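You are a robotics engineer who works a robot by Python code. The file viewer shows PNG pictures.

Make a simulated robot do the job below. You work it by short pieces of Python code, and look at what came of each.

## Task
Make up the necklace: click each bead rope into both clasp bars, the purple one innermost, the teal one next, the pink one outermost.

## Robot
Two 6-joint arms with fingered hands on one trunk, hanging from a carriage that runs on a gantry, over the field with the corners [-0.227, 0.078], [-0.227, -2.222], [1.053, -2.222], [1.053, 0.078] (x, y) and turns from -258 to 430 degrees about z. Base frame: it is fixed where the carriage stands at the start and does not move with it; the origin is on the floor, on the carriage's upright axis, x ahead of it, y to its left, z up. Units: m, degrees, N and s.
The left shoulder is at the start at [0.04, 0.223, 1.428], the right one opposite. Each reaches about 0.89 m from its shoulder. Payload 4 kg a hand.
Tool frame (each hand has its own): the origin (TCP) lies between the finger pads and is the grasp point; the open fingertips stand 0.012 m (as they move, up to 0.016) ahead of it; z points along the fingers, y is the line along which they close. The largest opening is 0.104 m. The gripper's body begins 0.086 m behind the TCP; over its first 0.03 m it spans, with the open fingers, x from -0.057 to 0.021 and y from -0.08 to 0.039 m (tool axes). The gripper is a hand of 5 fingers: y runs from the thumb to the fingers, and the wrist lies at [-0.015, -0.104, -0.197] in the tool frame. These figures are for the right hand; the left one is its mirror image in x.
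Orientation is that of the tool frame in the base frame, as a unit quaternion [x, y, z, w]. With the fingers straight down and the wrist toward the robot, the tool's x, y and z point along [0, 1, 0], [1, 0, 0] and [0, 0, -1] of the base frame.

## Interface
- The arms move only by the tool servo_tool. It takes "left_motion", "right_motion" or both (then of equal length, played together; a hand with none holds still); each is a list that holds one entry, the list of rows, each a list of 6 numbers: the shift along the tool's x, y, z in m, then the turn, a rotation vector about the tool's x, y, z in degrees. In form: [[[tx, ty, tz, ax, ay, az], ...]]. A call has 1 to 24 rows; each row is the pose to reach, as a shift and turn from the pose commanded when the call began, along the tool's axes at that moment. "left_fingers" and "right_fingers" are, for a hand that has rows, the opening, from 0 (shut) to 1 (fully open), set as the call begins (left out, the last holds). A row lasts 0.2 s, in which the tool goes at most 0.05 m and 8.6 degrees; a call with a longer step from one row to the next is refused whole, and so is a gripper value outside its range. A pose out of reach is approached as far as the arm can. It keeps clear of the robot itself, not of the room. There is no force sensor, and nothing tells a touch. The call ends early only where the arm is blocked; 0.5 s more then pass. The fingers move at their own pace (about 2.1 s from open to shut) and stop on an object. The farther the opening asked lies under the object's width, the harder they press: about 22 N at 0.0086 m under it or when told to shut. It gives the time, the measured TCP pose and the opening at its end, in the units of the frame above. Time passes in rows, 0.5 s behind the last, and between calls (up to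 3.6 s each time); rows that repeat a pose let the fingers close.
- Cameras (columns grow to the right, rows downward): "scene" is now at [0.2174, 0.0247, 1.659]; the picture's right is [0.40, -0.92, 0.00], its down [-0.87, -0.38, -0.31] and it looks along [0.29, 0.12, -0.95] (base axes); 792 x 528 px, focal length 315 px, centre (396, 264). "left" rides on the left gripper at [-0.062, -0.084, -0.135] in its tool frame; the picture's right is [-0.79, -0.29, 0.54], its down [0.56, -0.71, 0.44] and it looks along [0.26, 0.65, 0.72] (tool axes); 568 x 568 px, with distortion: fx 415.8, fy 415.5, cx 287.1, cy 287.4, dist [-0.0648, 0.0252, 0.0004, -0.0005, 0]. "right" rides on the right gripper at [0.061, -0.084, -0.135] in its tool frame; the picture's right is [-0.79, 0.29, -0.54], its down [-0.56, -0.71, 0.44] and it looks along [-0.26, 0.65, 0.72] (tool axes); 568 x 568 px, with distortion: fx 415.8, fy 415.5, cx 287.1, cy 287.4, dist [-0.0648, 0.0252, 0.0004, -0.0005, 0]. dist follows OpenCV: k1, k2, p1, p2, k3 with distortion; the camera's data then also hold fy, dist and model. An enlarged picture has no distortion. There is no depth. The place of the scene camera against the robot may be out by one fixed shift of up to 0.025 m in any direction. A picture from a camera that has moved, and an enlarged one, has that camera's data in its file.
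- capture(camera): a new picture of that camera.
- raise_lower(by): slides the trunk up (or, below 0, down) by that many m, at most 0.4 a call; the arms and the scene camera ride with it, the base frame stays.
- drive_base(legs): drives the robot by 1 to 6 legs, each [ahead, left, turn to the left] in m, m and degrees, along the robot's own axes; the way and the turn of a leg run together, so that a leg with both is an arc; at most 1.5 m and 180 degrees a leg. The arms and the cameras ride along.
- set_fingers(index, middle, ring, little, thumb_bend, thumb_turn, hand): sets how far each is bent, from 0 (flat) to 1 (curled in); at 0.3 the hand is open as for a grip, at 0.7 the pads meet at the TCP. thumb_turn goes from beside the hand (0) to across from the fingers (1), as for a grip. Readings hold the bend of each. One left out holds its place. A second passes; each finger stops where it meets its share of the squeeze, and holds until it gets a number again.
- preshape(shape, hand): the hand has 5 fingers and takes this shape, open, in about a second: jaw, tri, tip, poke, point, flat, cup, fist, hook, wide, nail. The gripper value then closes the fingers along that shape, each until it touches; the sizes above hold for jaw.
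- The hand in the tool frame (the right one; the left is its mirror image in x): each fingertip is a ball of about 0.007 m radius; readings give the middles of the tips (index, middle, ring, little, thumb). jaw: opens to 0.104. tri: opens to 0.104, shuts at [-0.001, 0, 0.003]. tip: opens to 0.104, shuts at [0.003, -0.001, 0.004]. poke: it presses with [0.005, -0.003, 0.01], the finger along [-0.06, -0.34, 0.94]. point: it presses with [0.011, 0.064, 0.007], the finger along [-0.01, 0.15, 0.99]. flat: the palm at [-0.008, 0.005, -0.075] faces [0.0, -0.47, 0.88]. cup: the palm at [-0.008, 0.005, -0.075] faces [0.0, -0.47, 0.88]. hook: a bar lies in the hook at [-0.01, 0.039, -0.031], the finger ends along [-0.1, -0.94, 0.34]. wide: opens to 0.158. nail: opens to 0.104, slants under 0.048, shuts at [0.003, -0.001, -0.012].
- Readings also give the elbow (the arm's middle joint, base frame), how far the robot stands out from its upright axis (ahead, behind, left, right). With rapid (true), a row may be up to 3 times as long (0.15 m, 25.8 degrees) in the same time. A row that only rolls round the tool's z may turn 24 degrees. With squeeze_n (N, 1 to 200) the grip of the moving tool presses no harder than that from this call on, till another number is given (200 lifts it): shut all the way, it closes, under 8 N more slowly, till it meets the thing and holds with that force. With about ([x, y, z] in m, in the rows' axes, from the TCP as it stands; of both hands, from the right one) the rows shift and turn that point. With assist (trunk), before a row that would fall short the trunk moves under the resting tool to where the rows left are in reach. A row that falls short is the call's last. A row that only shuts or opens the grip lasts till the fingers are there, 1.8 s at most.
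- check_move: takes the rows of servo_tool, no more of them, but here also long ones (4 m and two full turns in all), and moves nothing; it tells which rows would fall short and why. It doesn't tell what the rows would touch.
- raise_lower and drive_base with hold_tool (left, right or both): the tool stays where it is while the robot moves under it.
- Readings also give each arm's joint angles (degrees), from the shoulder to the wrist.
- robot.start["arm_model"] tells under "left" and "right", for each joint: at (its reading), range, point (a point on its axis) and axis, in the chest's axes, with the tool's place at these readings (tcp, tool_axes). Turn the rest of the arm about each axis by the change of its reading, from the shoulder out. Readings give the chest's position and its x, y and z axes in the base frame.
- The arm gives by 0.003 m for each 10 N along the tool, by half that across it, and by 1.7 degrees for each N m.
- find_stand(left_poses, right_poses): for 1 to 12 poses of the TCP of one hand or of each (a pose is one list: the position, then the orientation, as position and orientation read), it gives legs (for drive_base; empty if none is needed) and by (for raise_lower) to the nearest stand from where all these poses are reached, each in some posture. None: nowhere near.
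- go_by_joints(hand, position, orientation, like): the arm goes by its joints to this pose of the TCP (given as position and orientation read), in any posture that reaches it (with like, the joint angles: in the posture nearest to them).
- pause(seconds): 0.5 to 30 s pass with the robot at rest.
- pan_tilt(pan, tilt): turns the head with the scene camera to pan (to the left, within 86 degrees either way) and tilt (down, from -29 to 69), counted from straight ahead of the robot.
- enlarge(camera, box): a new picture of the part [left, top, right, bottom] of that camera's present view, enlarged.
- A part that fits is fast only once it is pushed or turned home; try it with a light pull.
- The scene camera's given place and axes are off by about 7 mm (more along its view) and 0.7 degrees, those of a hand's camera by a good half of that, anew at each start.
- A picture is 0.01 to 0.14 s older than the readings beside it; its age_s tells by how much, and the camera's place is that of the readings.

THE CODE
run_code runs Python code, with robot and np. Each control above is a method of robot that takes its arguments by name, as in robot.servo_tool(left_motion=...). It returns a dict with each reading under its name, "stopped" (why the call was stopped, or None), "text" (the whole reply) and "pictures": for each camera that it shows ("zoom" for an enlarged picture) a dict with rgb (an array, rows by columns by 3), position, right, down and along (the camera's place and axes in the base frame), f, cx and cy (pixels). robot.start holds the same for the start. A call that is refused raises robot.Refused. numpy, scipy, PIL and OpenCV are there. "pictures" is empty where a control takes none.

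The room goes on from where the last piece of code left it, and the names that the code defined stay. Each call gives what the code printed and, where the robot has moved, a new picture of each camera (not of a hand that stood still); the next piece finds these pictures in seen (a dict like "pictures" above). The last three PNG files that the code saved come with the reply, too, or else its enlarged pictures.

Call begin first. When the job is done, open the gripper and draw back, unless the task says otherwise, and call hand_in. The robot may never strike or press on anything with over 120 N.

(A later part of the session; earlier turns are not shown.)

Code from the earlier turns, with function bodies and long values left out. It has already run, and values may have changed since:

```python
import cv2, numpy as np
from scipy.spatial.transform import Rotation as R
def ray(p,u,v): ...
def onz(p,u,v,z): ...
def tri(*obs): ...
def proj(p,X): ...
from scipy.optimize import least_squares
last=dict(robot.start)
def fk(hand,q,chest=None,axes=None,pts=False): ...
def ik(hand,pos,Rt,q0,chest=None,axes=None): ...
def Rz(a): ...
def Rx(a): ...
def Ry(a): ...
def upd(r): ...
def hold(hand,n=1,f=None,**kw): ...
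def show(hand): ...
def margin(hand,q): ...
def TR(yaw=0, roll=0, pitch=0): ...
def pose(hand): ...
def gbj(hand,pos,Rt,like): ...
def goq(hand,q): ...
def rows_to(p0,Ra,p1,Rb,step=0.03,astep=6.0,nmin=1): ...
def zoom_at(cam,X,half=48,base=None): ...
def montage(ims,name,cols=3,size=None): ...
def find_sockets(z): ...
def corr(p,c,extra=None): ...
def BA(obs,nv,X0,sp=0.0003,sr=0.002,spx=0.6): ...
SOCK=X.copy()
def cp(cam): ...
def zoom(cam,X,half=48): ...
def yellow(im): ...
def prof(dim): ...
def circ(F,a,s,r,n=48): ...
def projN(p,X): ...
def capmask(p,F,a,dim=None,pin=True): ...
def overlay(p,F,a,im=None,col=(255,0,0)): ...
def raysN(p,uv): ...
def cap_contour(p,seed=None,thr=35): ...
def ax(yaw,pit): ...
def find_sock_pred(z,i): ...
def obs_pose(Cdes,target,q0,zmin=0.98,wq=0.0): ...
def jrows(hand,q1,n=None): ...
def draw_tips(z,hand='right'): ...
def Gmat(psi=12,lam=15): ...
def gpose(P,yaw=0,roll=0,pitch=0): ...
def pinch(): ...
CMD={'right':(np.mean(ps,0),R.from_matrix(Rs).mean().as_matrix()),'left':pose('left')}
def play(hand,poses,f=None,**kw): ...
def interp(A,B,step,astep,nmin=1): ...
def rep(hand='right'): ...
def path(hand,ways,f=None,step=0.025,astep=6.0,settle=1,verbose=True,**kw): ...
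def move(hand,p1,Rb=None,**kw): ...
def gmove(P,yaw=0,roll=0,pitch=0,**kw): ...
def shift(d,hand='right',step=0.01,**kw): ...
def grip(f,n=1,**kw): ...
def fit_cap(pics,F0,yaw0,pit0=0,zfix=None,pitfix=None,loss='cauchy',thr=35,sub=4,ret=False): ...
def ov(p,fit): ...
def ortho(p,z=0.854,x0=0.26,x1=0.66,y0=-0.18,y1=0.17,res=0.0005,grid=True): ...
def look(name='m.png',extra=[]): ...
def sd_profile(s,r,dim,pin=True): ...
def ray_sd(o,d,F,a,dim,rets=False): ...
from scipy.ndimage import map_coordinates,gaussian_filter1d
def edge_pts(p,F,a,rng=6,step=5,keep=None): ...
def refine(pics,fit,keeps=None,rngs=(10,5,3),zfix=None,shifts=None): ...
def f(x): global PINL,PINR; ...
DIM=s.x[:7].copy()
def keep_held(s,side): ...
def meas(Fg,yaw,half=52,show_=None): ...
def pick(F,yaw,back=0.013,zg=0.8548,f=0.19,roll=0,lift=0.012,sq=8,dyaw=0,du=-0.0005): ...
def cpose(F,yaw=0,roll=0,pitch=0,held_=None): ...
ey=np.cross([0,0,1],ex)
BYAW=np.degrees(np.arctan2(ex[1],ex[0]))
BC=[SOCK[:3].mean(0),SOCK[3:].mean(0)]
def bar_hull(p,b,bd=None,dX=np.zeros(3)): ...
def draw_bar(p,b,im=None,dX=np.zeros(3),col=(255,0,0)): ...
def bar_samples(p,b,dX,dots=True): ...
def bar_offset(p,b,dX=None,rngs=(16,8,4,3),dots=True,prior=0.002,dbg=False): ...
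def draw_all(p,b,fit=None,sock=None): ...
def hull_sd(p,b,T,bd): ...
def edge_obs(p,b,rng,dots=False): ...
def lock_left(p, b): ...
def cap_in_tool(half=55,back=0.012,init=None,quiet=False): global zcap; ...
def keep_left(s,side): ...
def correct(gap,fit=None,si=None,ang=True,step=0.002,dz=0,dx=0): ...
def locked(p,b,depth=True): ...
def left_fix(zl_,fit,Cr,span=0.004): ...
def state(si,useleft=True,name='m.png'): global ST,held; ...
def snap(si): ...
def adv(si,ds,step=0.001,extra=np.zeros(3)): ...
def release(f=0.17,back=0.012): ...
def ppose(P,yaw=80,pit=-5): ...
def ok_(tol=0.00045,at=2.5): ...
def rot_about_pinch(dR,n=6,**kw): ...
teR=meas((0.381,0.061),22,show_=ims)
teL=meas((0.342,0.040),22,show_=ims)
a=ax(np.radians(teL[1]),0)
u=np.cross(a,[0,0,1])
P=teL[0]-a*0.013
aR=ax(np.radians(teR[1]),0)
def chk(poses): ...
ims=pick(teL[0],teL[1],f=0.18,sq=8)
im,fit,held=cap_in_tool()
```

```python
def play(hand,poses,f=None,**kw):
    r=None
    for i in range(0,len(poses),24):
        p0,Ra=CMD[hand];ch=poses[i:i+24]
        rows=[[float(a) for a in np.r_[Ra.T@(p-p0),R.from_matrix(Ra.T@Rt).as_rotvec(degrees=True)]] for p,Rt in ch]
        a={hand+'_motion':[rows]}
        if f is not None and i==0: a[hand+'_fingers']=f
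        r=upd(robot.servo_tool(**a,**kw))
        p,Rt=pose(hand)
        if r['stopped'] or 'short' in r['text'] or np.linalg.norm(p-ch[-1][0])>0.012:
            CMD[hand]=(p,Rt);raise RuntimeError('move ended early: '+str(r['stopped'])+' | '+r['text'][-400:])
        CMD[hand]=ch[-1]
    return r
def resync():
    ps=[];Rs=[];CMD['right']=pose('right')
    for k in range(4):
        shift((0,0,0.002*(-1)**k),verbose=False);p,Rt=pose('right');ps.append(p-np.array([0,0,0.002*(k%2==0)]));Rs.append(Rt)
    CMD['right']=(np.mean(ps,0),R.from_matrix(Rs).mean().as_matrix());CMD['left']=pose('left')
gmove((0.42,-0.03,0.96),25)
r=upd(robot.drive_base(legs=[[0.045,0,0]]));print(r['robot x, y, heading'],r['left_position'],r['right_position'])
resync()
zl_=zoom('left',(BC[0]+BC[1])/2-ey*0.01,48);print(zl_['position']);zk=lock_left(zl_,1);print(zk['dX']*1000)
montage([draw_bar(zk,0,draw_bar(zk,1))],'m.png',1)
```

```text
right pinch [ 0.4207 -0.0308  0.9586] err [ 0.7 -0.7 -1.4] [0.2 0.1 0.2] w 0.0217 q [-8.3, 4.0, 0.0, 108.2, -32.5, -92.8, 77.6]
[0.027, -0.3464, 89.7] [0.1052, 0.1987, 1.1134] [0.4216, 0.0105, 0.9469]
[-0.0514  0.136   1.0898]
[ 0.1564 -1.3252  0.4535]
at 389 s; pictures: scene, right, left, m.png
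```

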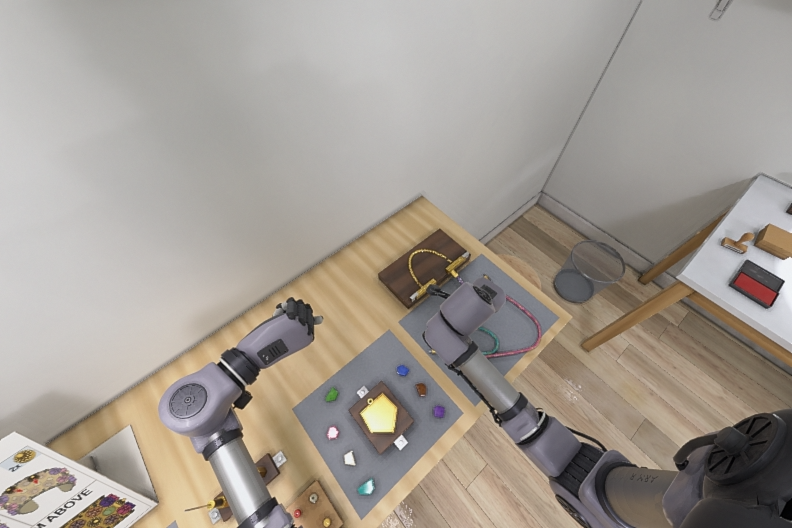

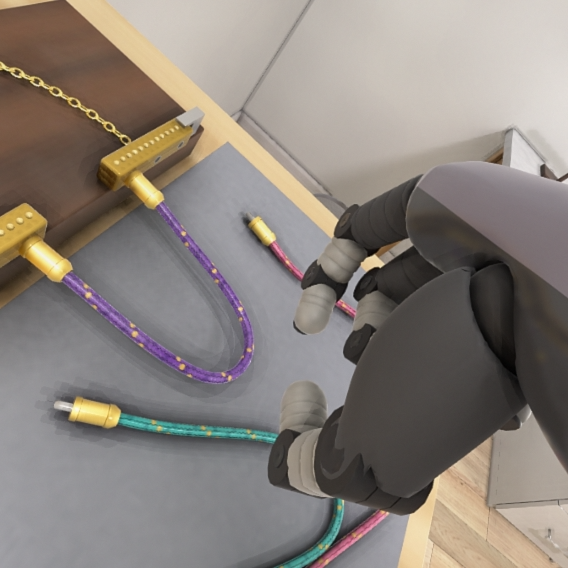

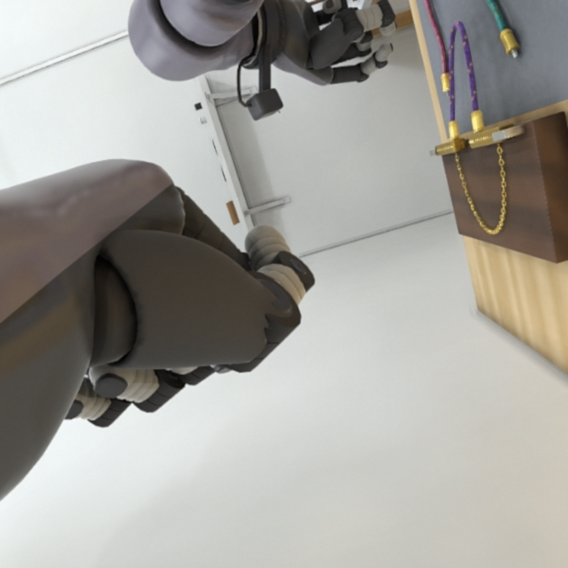

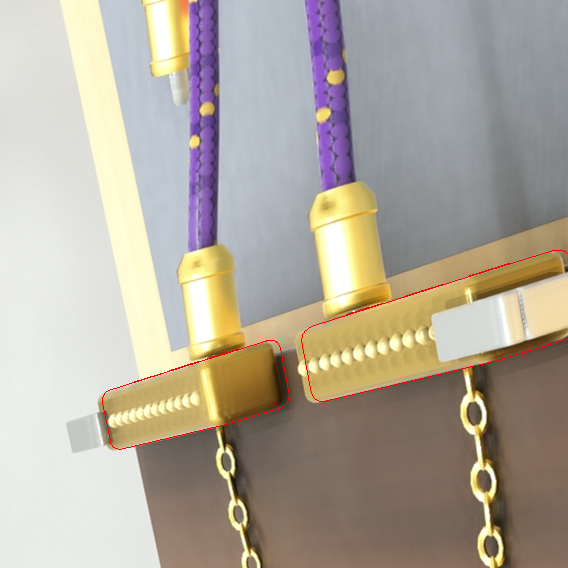

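```python
SEATED=[2,3]
def cap_edge_obs(p,si,rng):
    F=SOCK[si]-ey*0.0003;v=F-p['position'];v/=np.linalg.norm(v);n=np.cross(ey,v);n/=np.linalg.norm(n)
    pr=np.array(prof(DIM))[::-1];X=[];Nn=[]
    for s_ in np.arange(-0.004,-0.016,-0.001):
        for sg in(1,-1): X.append(F+ey*s_+sg*n*np.interp(s_,pr[:,0],pr[:,1]));Nn.append(sg*n)
    X=np.array(X);uv=projN(p,X);N=projN(p,X+np.array(Nn)*0.001)-uv;N/=np.linalg.norm(N,axis=1)[:,None]
    lab=cv2.cvtColor(cv2.GaussianBlur(p['rgb'],(0,0),0.8),cv2.COLOR_RGB2LAB).astype(float)
    k=np.arange(-rng-1,rng+1.01,0.25);Q=uv[:,None,:]-0.5+k[None,:,None]*N[:,None,:]
    V=np.stack([map_coordinates(lab[...,i],[Q[...,1],Q[...,0]],order=1,mode='nearest') for i in range(3)],-1)*np.array([0.6,1,1.3])
    g=np.linalg.norm(V[:,8:]-V[:,:-8],axis=-1);kk=k[4:-4];j=(g*np.exp(-0.5*(kk/rng)**2)).argmax(1);ok=(g[np.arange(len(j)),j]>8)&(uv>5).all(1)&(uv<562).all(1)
    return X[ok],N[ok],(uv+kk[j][:,None]*N)[ok]
def lock_left(p,b):
    v=BC[b]-p['position'];v/=np.linalg.norm(v);q=dict(p);e1=np.cross(v,ey);e1/=np.linalg.norm(e1);out=[]
    for i in (-1.5,0,1.5):
        d=e1*i*0.001
        for rng in (8,4,3):
            q['position']=p['position']-d
            O=[edge_obs(q,k,rng) for k in (0,1)]+[cap_edge_obs(q,k,rng) for k in SEATED];X,N,T=[np.concatenate(a) for a in zip(*O)]
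            s=least_squares(lambda x:np.r_[((projN(p,X+x)-T)*N).sum(1),x/0.003,x@v/1e-5],d,loss='cauchy',f_scale=max(0.8,rng/4),x_scale=0.001);d=s.x
        out.append((int((abs(s.fun[:-4])<1).sum()),d))
    d=max(out,key=lambda t:t[0])[1]
    q['position']=p['position']-d;q['dX']=d;return q
zk=lock_left(zl_,1);print(zk['dX']*1000)
im=draw_bar(zk,0,draw_bar(zk,1))
for k in SEATED: overlay(zk,SOCK[k]-ey*0.0003,ey,im)
montage([cv2.resize(im[160:470],None,fx=3,fy=3,interpolation=cv2.INTER_CUBIC)],'m.png',1)
```

```text
[ 0.4444 -1.3529  1.2609]
at 389 s; pictures: m.png
```

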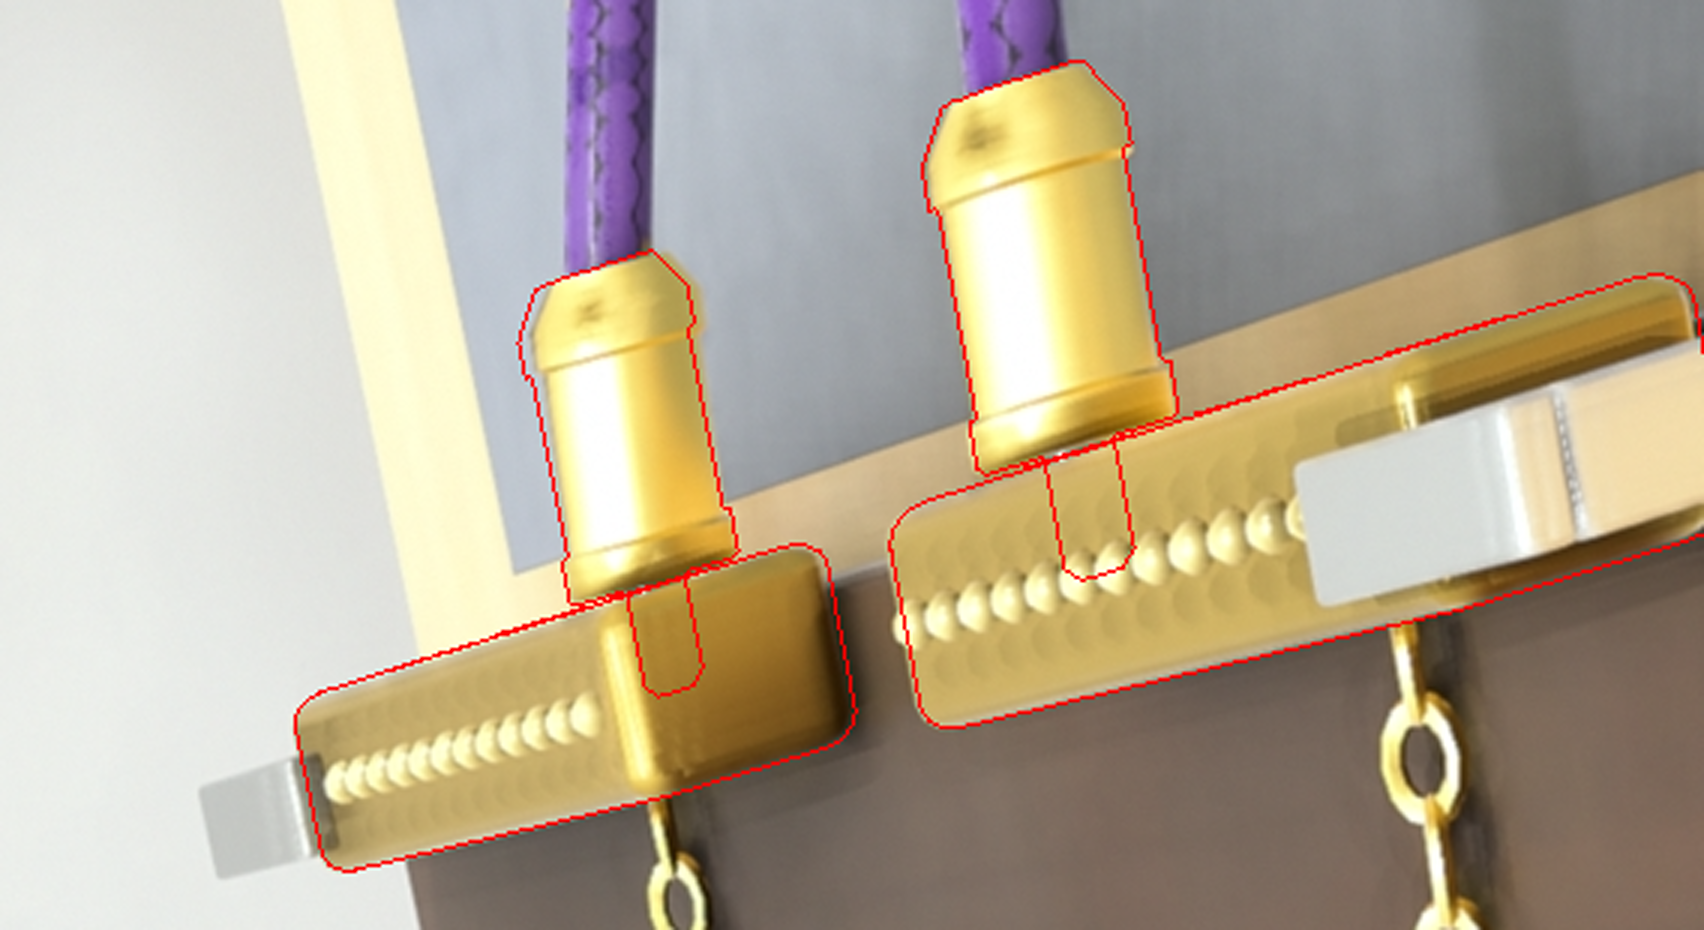

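```python
gmove((0.398,0.028,0.925),25,f=0.18)
ims=[];teR=meas((0.381,0.068),25,show_=ims)
a=ax(np.radians(teR[1]),0);chk([gpose(teR[0]-a*0.0135,teR[1])])
ims+=pick(teR[0],teR[1],back=0.0135,f=0.18,sq=12)
im,fit,held=cap_in_tool();montage(ims+[im],'m.png',3)
```

```text
right pinch [0.3999 0.0293 0.9257] err [1.9 1.3 0.7] [0.1 0.1 0.2] w 0.0178 q [-6.3, -0.6, 0.0, 100.2, -37.0, -87.3, 80.1]
cap (array([0.3819, 0.069 , 0.8563]), 24.5373356043897, -0.7654589077623632, 0.19)
1 every row is in reach (array([ -1.3,  -2.1,   0. ,  81.8, -39.7, -77.3,  88.9]), 0.0)
right pinch [0.3869 0.0593 0.8582] err [-0.1  2.9  3.4] [ 0.4 -0.2  0.4] w 0.0193 q [-1.3, -2.3, 0.0, 82.1, -40.2, -77.1, 88.9]
right pinch [0.3867 0.0578 0.8558] err [-0.4  1.3  1. ] [0.2 0.  0.1] w 0.0082 q [-1.4, -2.2, 0.0, 82.1, -39.8, -77.3, 88.9]
  tips [[7.1, 9.6, -11.9], [0.6, -12.4, -13.3]]
right pinch [0.3882 0.0571 0.8672] err [1.1 0.6 0.4] [0.1 0.2 0.1] w 0.0054 q [-1.6, -2.2, 0.0, 84.2, -39.5, -78.9, 87.4]
  tips [[6.6, 8.0, -12.0], [-1.6, -11.7, -13.4]]
cap in grasp (a,u,down) [10.65 -4.39  2.29] yaw 7.3 pitch up 0.6 res 0.24 105 world [0.3798 0.0649 0.865 ] [31.9  0.8]
at 399 s; pictures: scene, right, m.png
```

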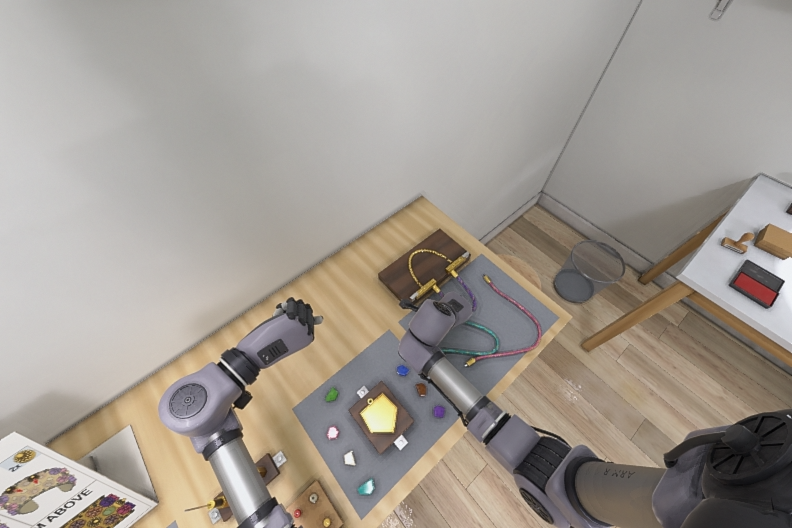

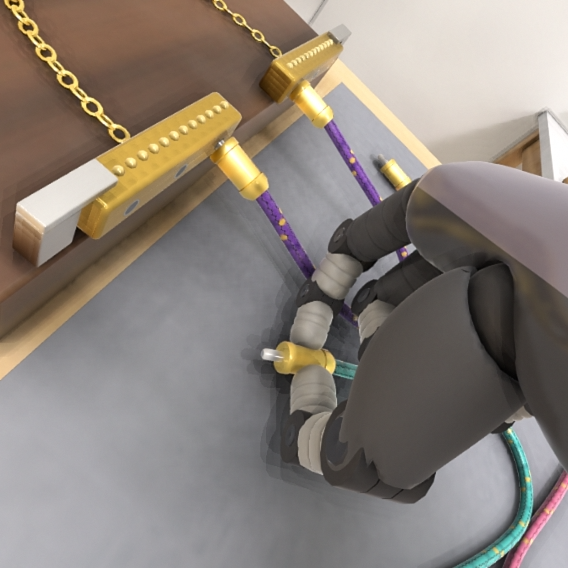

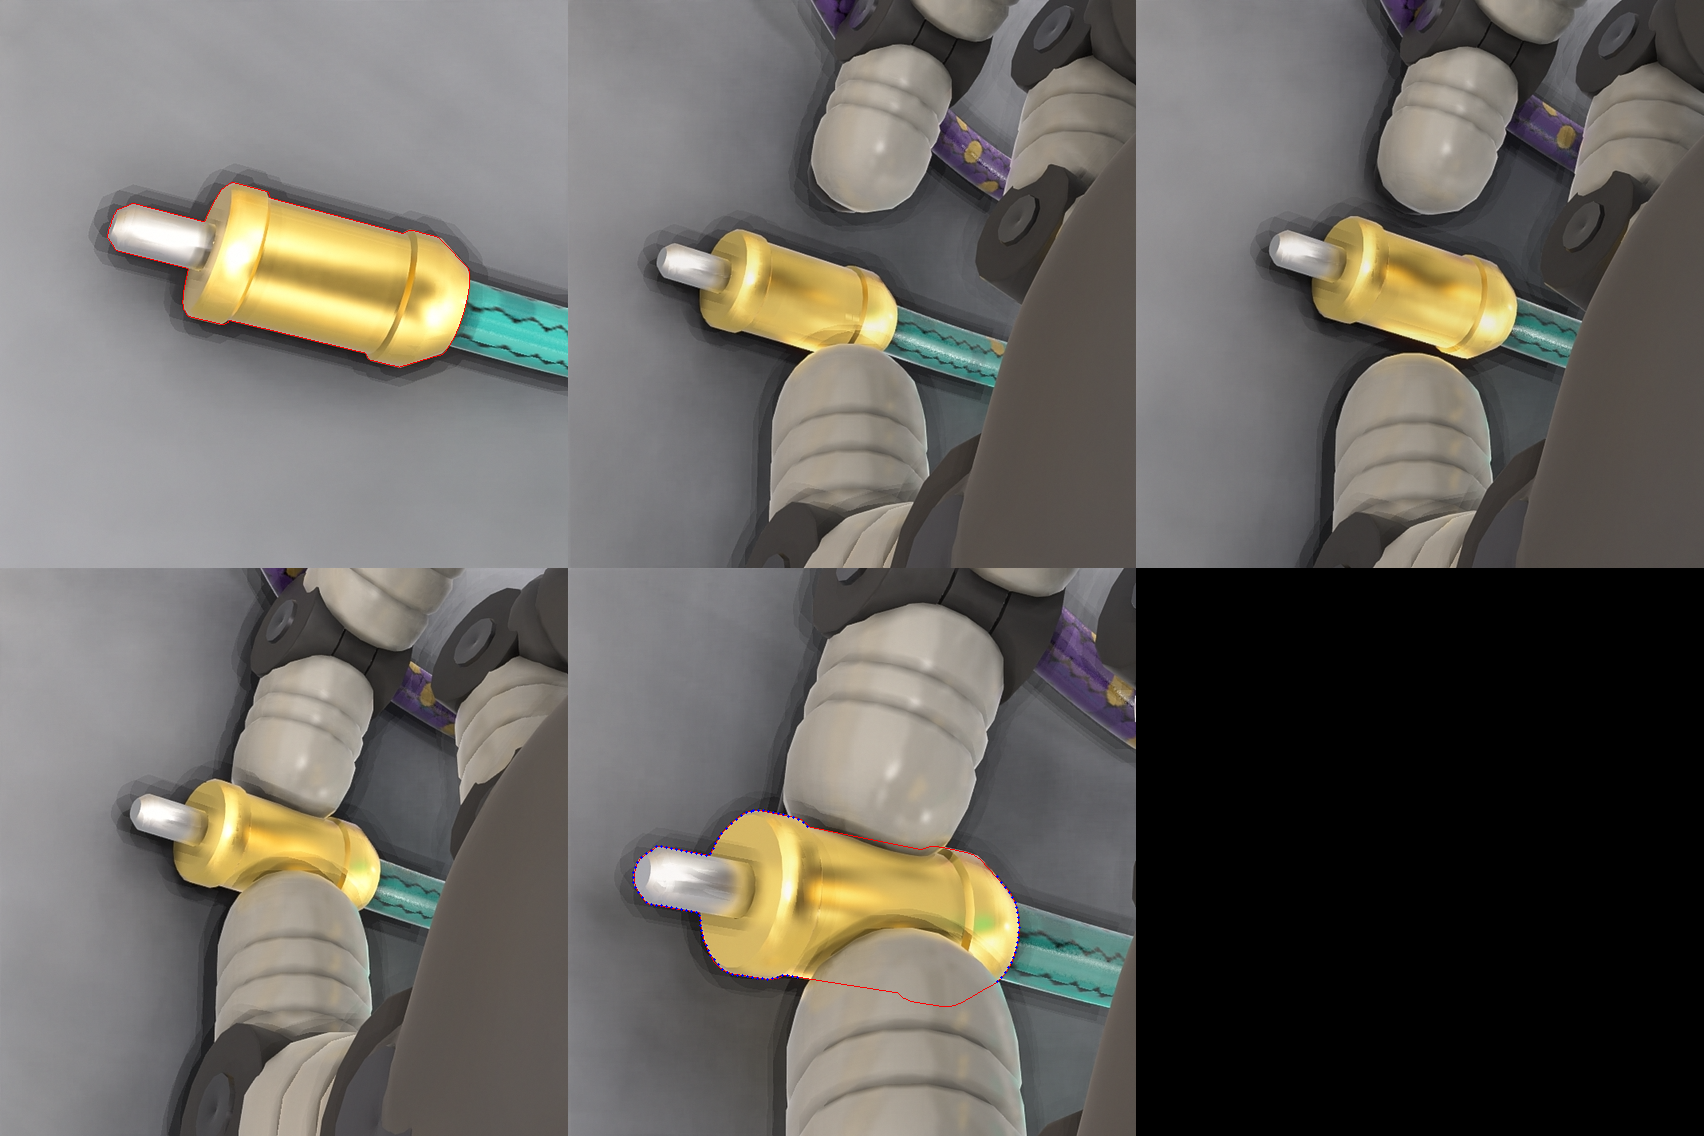

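```python
path('right',[gpose((0.392,0.045,0.895),20),gpose((0.41,0.04,0.925),10),gpose((0.47,0.03,0.925),-8),gpose((0.525,0.005,0.915),-20),gpose((0.535,0.005,0.88),-20)],step=0.01,astep=3)
im,fit,held=cap_in_tool();montage([im],'c.png',1,400)
look(extra=[cp('right')])
```

```text
right pinch [0.536  0.0041 0.8794] err [ 1.  -0.9 -0.6] [0.2 0.1 0. ] w 0.005 q [4.5, 17.7, 0.0, 77.0, -13.6, -101.8, 120.6]
cap in grasp (a,u,down) [10.54 -2.58  1.26] yaw 7.6 pitch up 1.7 res 0.36 102 world [0.5372 0.0149 0.8782] [-12.4   1.9]
at 405 s; pictures: scene, right, c.png, m.png
```

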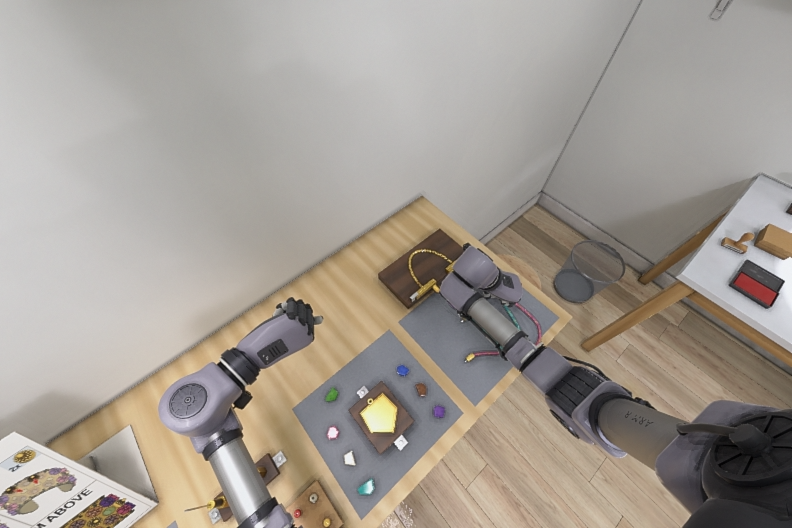

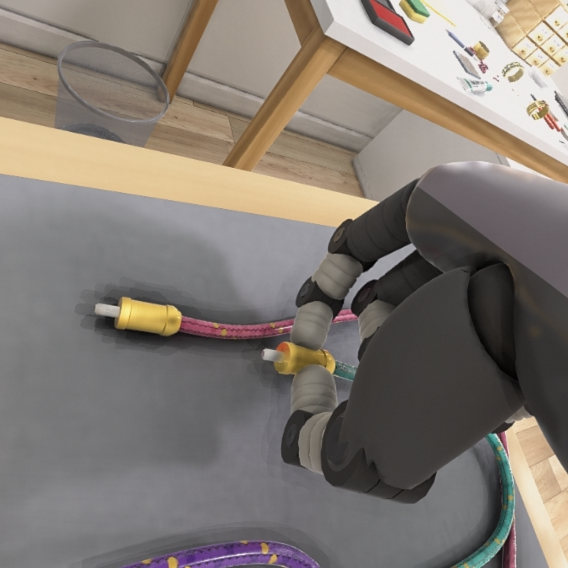

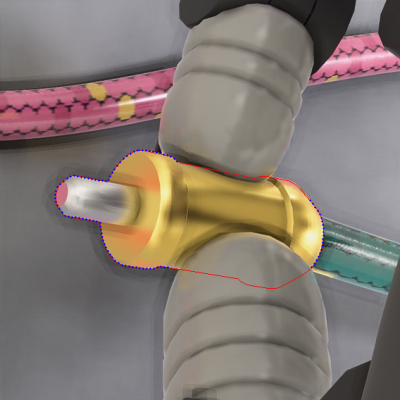

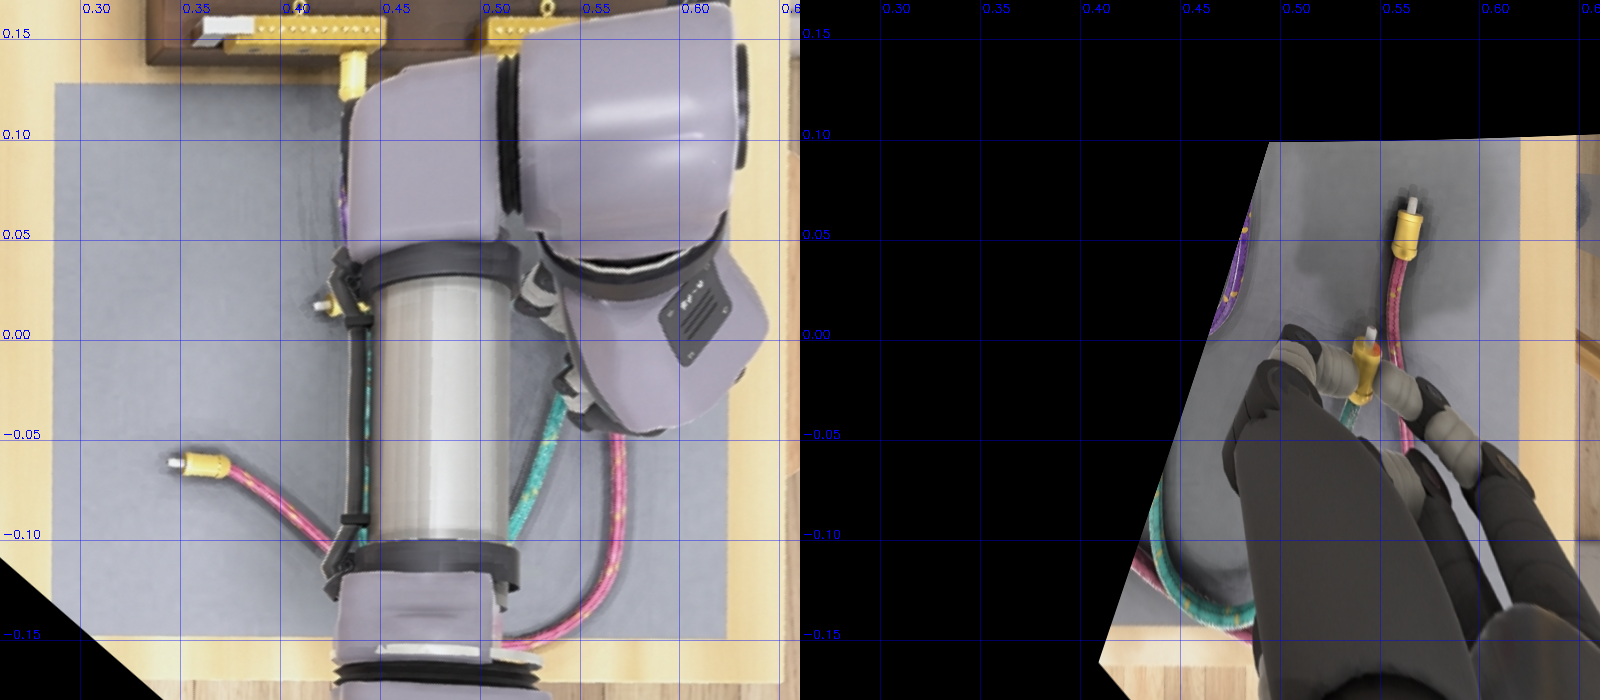

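```python
ROLL=35
path('right',[cpose((0.533,0.03,0.866),-8,0),cpose((0.532,0.07,0.868),0,0),cpose((0.525,0.085,0.888),0,20),cpose(SOCK[4]-ey*0.026,BYAW,ROLL)],step=0.006,astep=3,settle=5)
fit=state(4)
```

```text
right pinch [0.5149 0.0978 0.8901] err [0.1 0.9 1. ] [ 0.2 -0.1  0.1] w 0.0048 q [23.6, 24.6, 0.0, 58.3, 19.3, -99.2, 95.1]
lock right [-0.88 -0.83 -0.68] 0.44 left [ 0.22 -1.33  0.64] w 0.0048 cam diff [ 0.1  0.  -0. ]
right only front-socket mm [ -0.01 -23.74   0.99] tip [ -0.08 -15.84   0.9 ] yaw,pitch [ 0.5 -0.6] 0.33
left fix: depth -0.70 mm, pitch +0.0, score 13.3 (next 10.0)
both       front-socket mm [  0.1  -23.37   1.57] tip [  0.04 -15.47   1.48] yaw,pitch [ 0.5 -0.6] 0.33
at 412 s; pictures: scene, right, m.png
```

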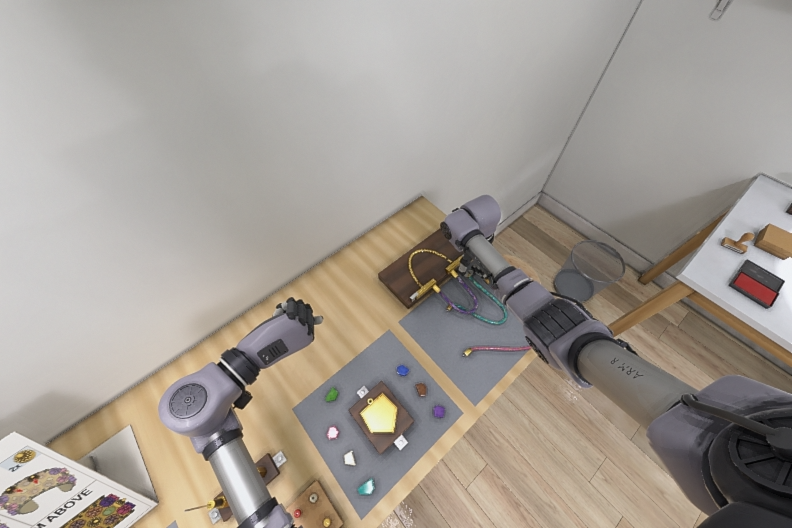

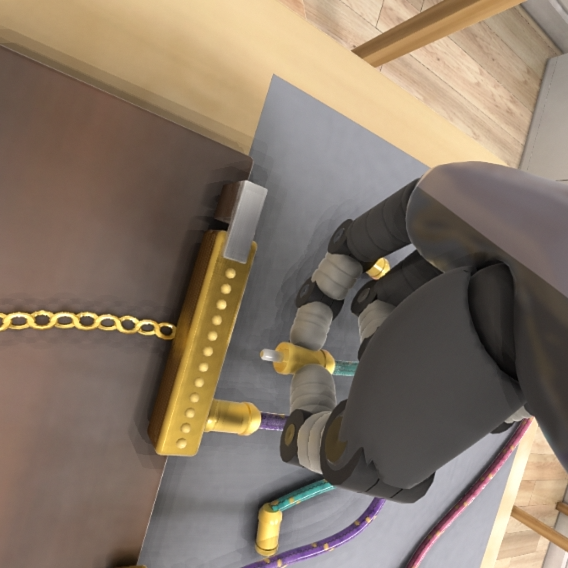

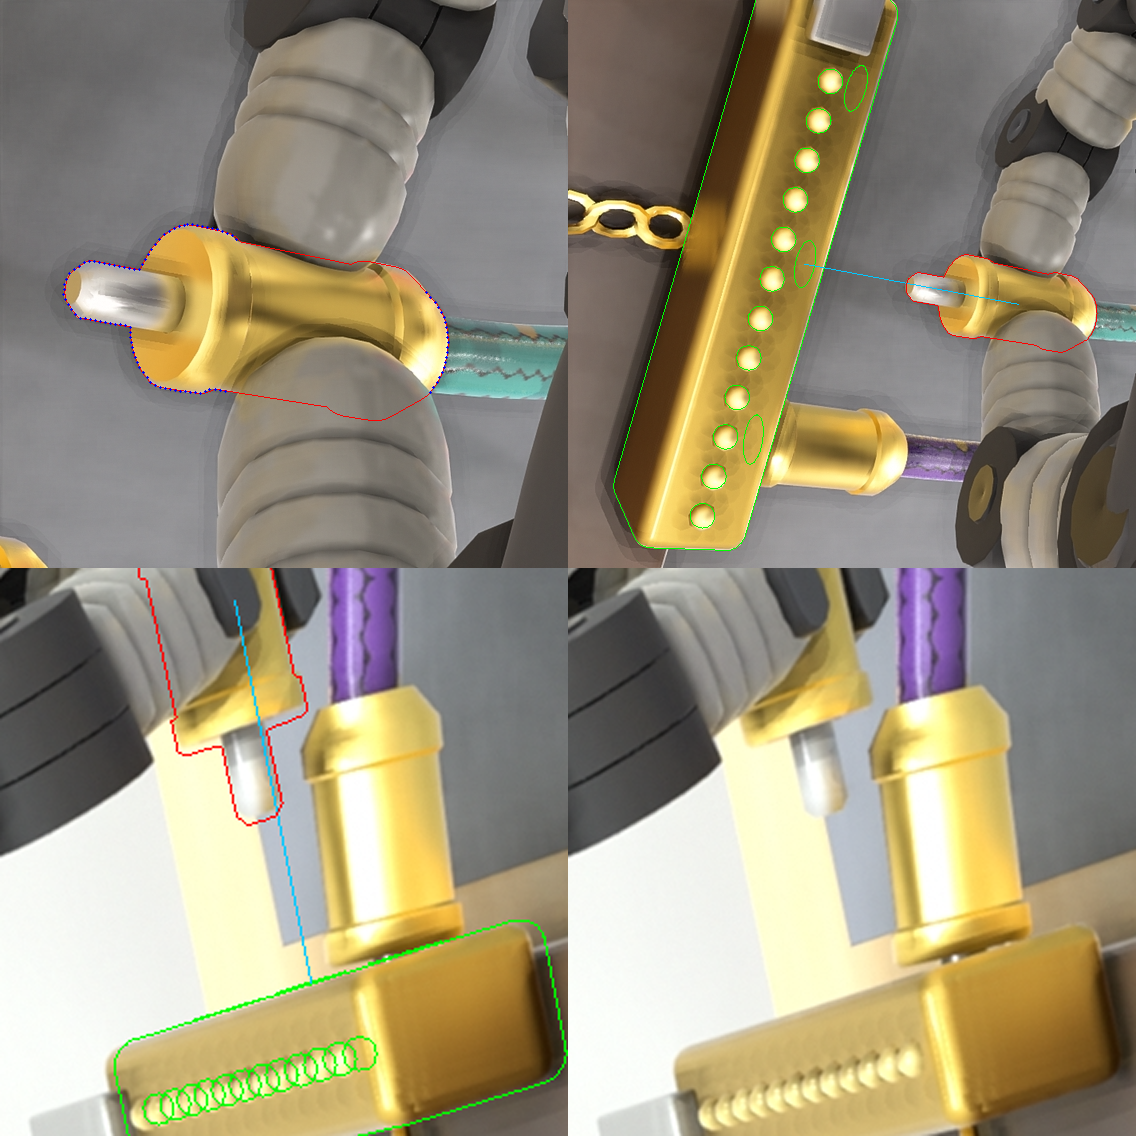

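```python
import inspect
state(4)
```

```text
lock right [-0.89 -0.85 -0.72] 0.42 left [ 0.22 -1.33  0.63] w 0.0048 cam diff [0. 0. 0.]
right only front-socket mm [ -0.02 -23.74   0.89] tip [ -0.07 -15.84   0.78] yaw,pitch [ 0.4 -0.8] 0.34
left fix: depth -0.80 mm, pitch +0.0, score 12.9 (next 9.7)
both       front-socket mm [  0.12 -23.31   1.55] tip [  0.06 -15.41   1.44] yaw,pitch [ 0.4 -0.8] 0.34
at 412 s; pictures: m.png
```

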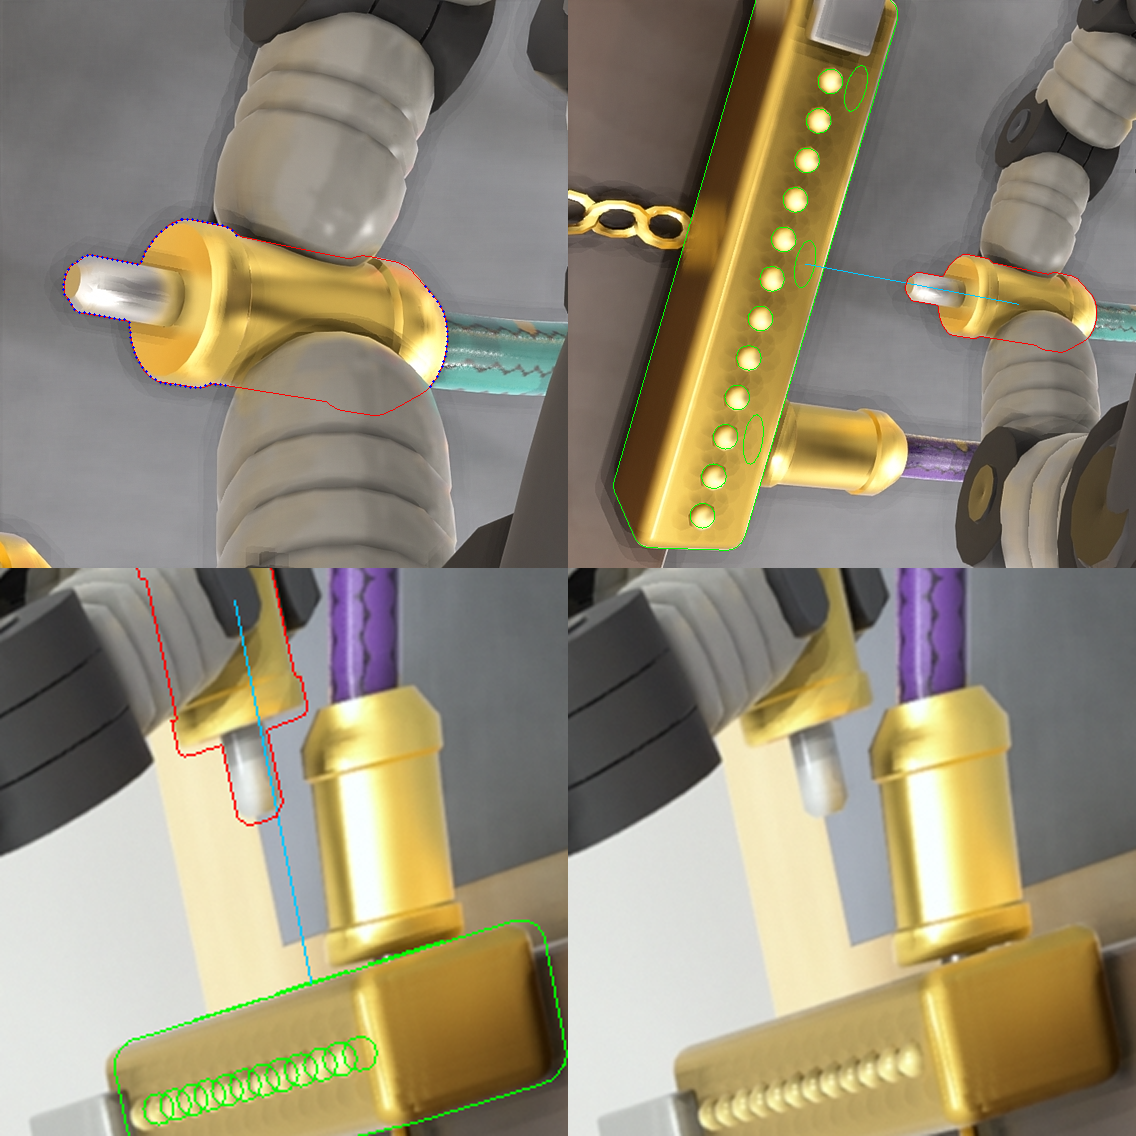

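```python
grip(0.0,2,squeeze_n=15)
correct(0.0045,dz=0.0003)
state(4);print(ok_())
```

```text
right pinch [0.515  0.0978 0.8901] err [0.2 0.9 1. ] [ 0.2 -0.1  0.1] w 0.0038 q [23.7, 24.6, 0.0, 58.3, 19.3, -99.2, 95.1]
  tips [[7.1, 7.5, -12.4], [-1.3, -11.1, -14.2]]
right pinch [0.5144 0.109  0.888 ] err [-0.4  1.2  0.2] [ 0.1 -0.   0.2] w 0.0038 q [25.8, 23.9, 0.0, 54.9, 18.5, -97.4, 94.8]
lock right [-0.62 -0.63 -0.58] 0.42 left [ 0.19 -1.33  0.55] w 0.0038 cam diff [0. 0. 0.]
right only front-socket mm [ -1.57 -13.26  -0.54] tip [-1.82 -5.37 -0.28] yaw,pitch [1.8 1.9] 0.3
left fix: depth -1.10 mm, pitch +0.0, score 11.9 (next 11.5)
both       front-socket mm [ -1.38 -12.68   0.38] tip [-1.63 -4.79  0.63] yaw,pitch [1.8 1.9] 0.3
(np.False_, np.float64(0.004787515923544663))
at 415 s; pictures: scene, right, m.png
```

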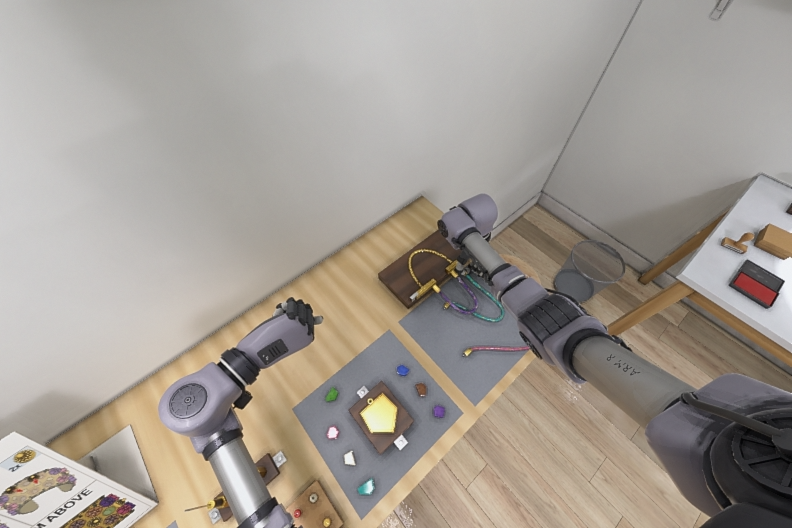

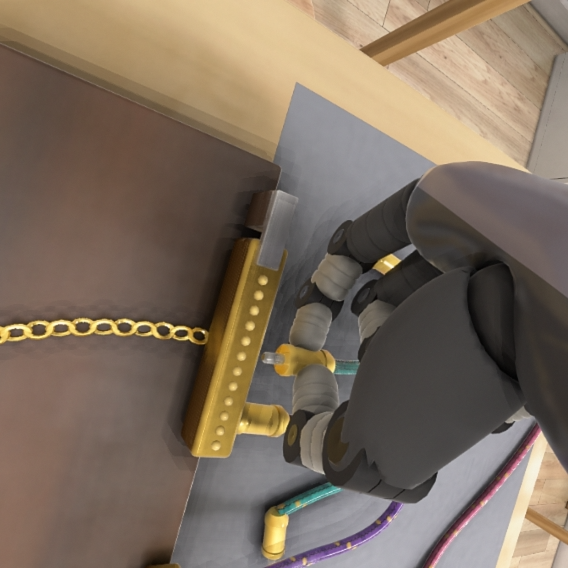

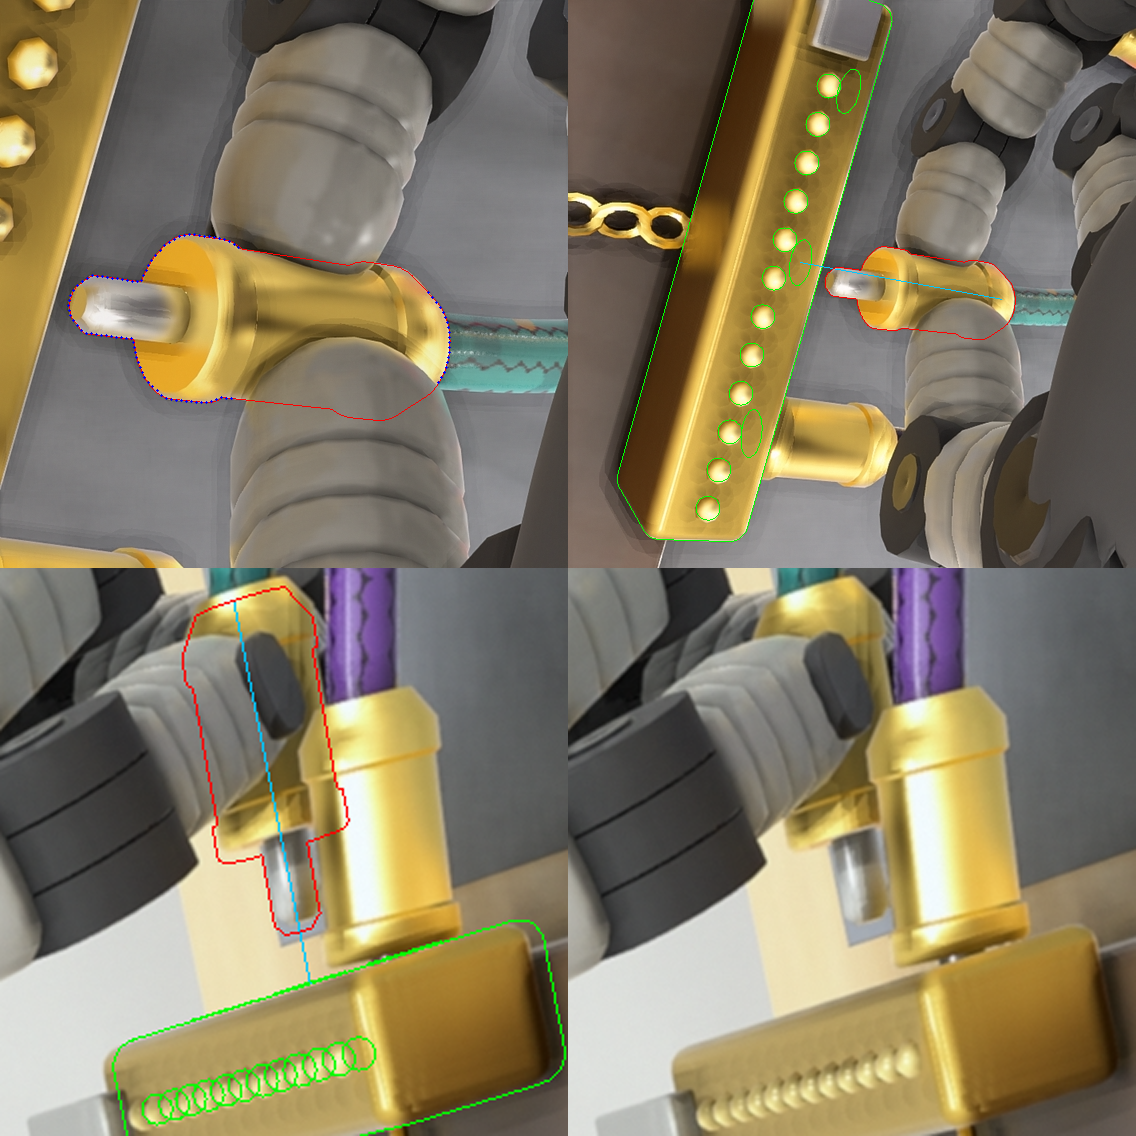

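```python
correct(0.003,dz=0.0003)
state(4);print(ok_())
```

```text
right pinch [0.5145 0.1101 0.8891] err [-1.3  0.6  1.1] [0.  0.1 0.1] w 0.0042 q [28.7, 23.4, 0.0, 50.5, 17.3, -98.1, 95.4]
lock right [-1.01 -0.48 -0.62] 0.35 left [ 0.2  -1.34  0.58] w 0.0042 cam diff [-0. -0.  0.]
right only front-socket mm [  0.   -10.77  -0.62] tip [ 0.14 -2.88 -1.01] yaw,pitch [-1.  -2.8] 0.27
left fix: depth -0.80 mm, pitch +0.0, score 12.4 (next 11.3)
both       front-socket mm [  0.16 -10.34   0.04] tip [ 0.3  -2.45 -0.36] yaw,pitch [-1.  -2.8] 0.27
(False, np.float64(0.0024465374112246337))
at 418 s; pictures: scene, m.png
```

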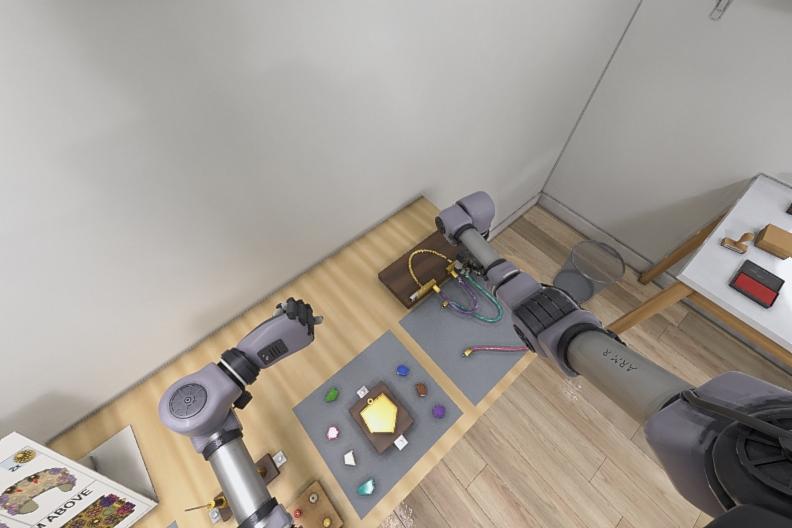

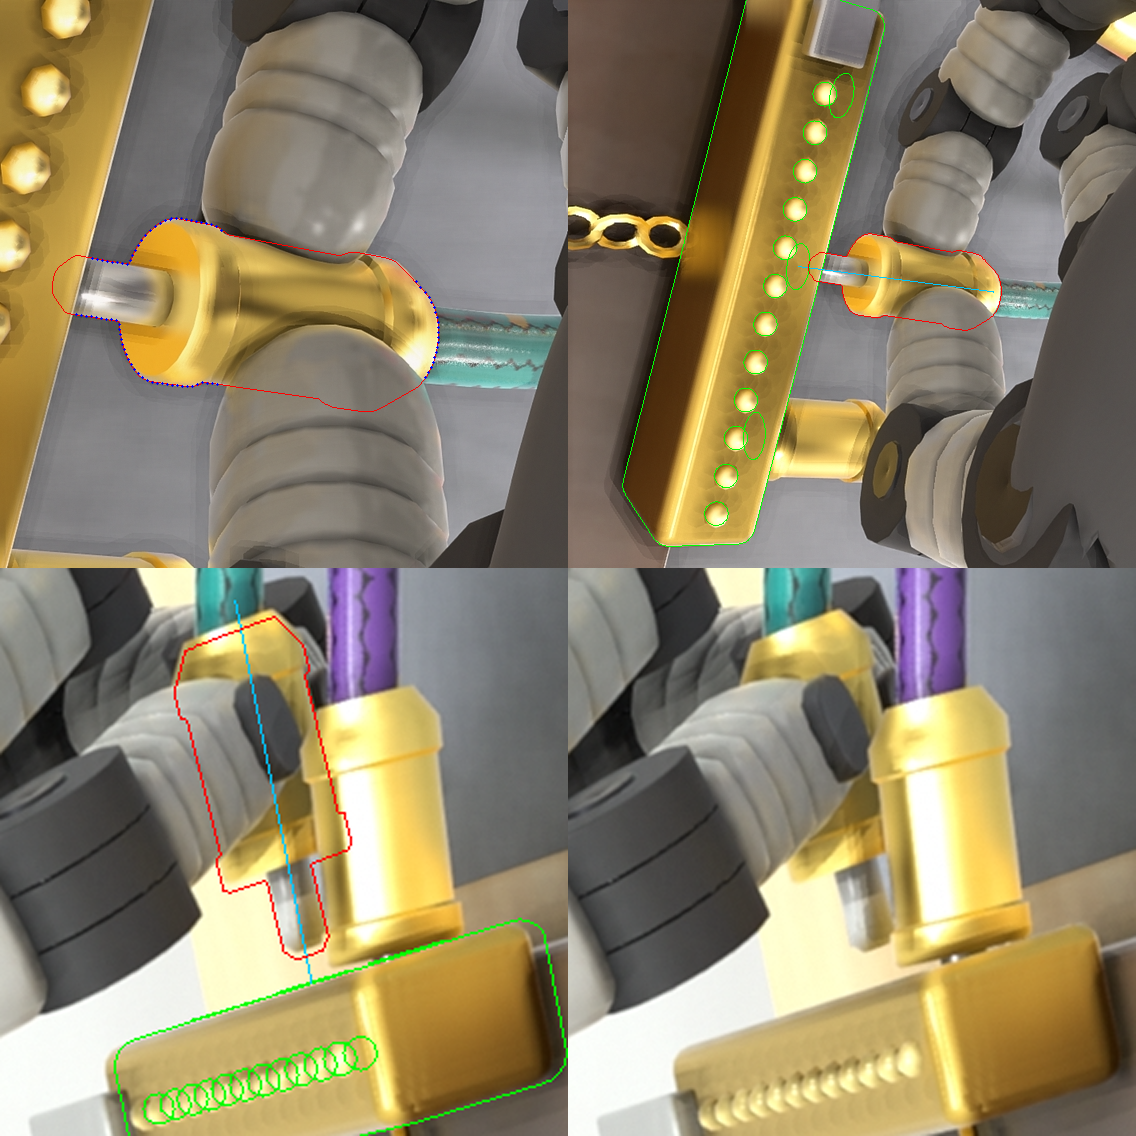

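```python
correct(0.003,dz=0.0003)
state(4);print(ok_())
```

```text
right pinch [0.5144 0.1095 0.8879] err [-1.5  0.6  0.3] [ 0.1 -0.1 -0.1] w 0.0038 q [25.1, 24.4, 0.0, 56.0, 19.7, -97.0, 96.0]
lock right [-1.26 -1.17 -0.31] 0.41 left [ 0.22 -1.36  0.62] w 0.0038 cam diff [-0.  0.  0.]
right only front-socket mm [ -0.49 -12.04  -0.63] tip [-0.53 -4.14 -0.56] yaw,pitch [0.3 0.5] 0.33
left fix: depth -0.90 mm, pitch +0.0, score 14.4 (next 12.1)
both       front-socket mm [ -0.32 -11.58   0.13] tip [-0.37 -3.68  0.2 ] yaw,pitch [0.3 0.5] 0.33
(True, np.float64(0.003684394284267759))
at 419 s; pictures: scene, right, m.png
```

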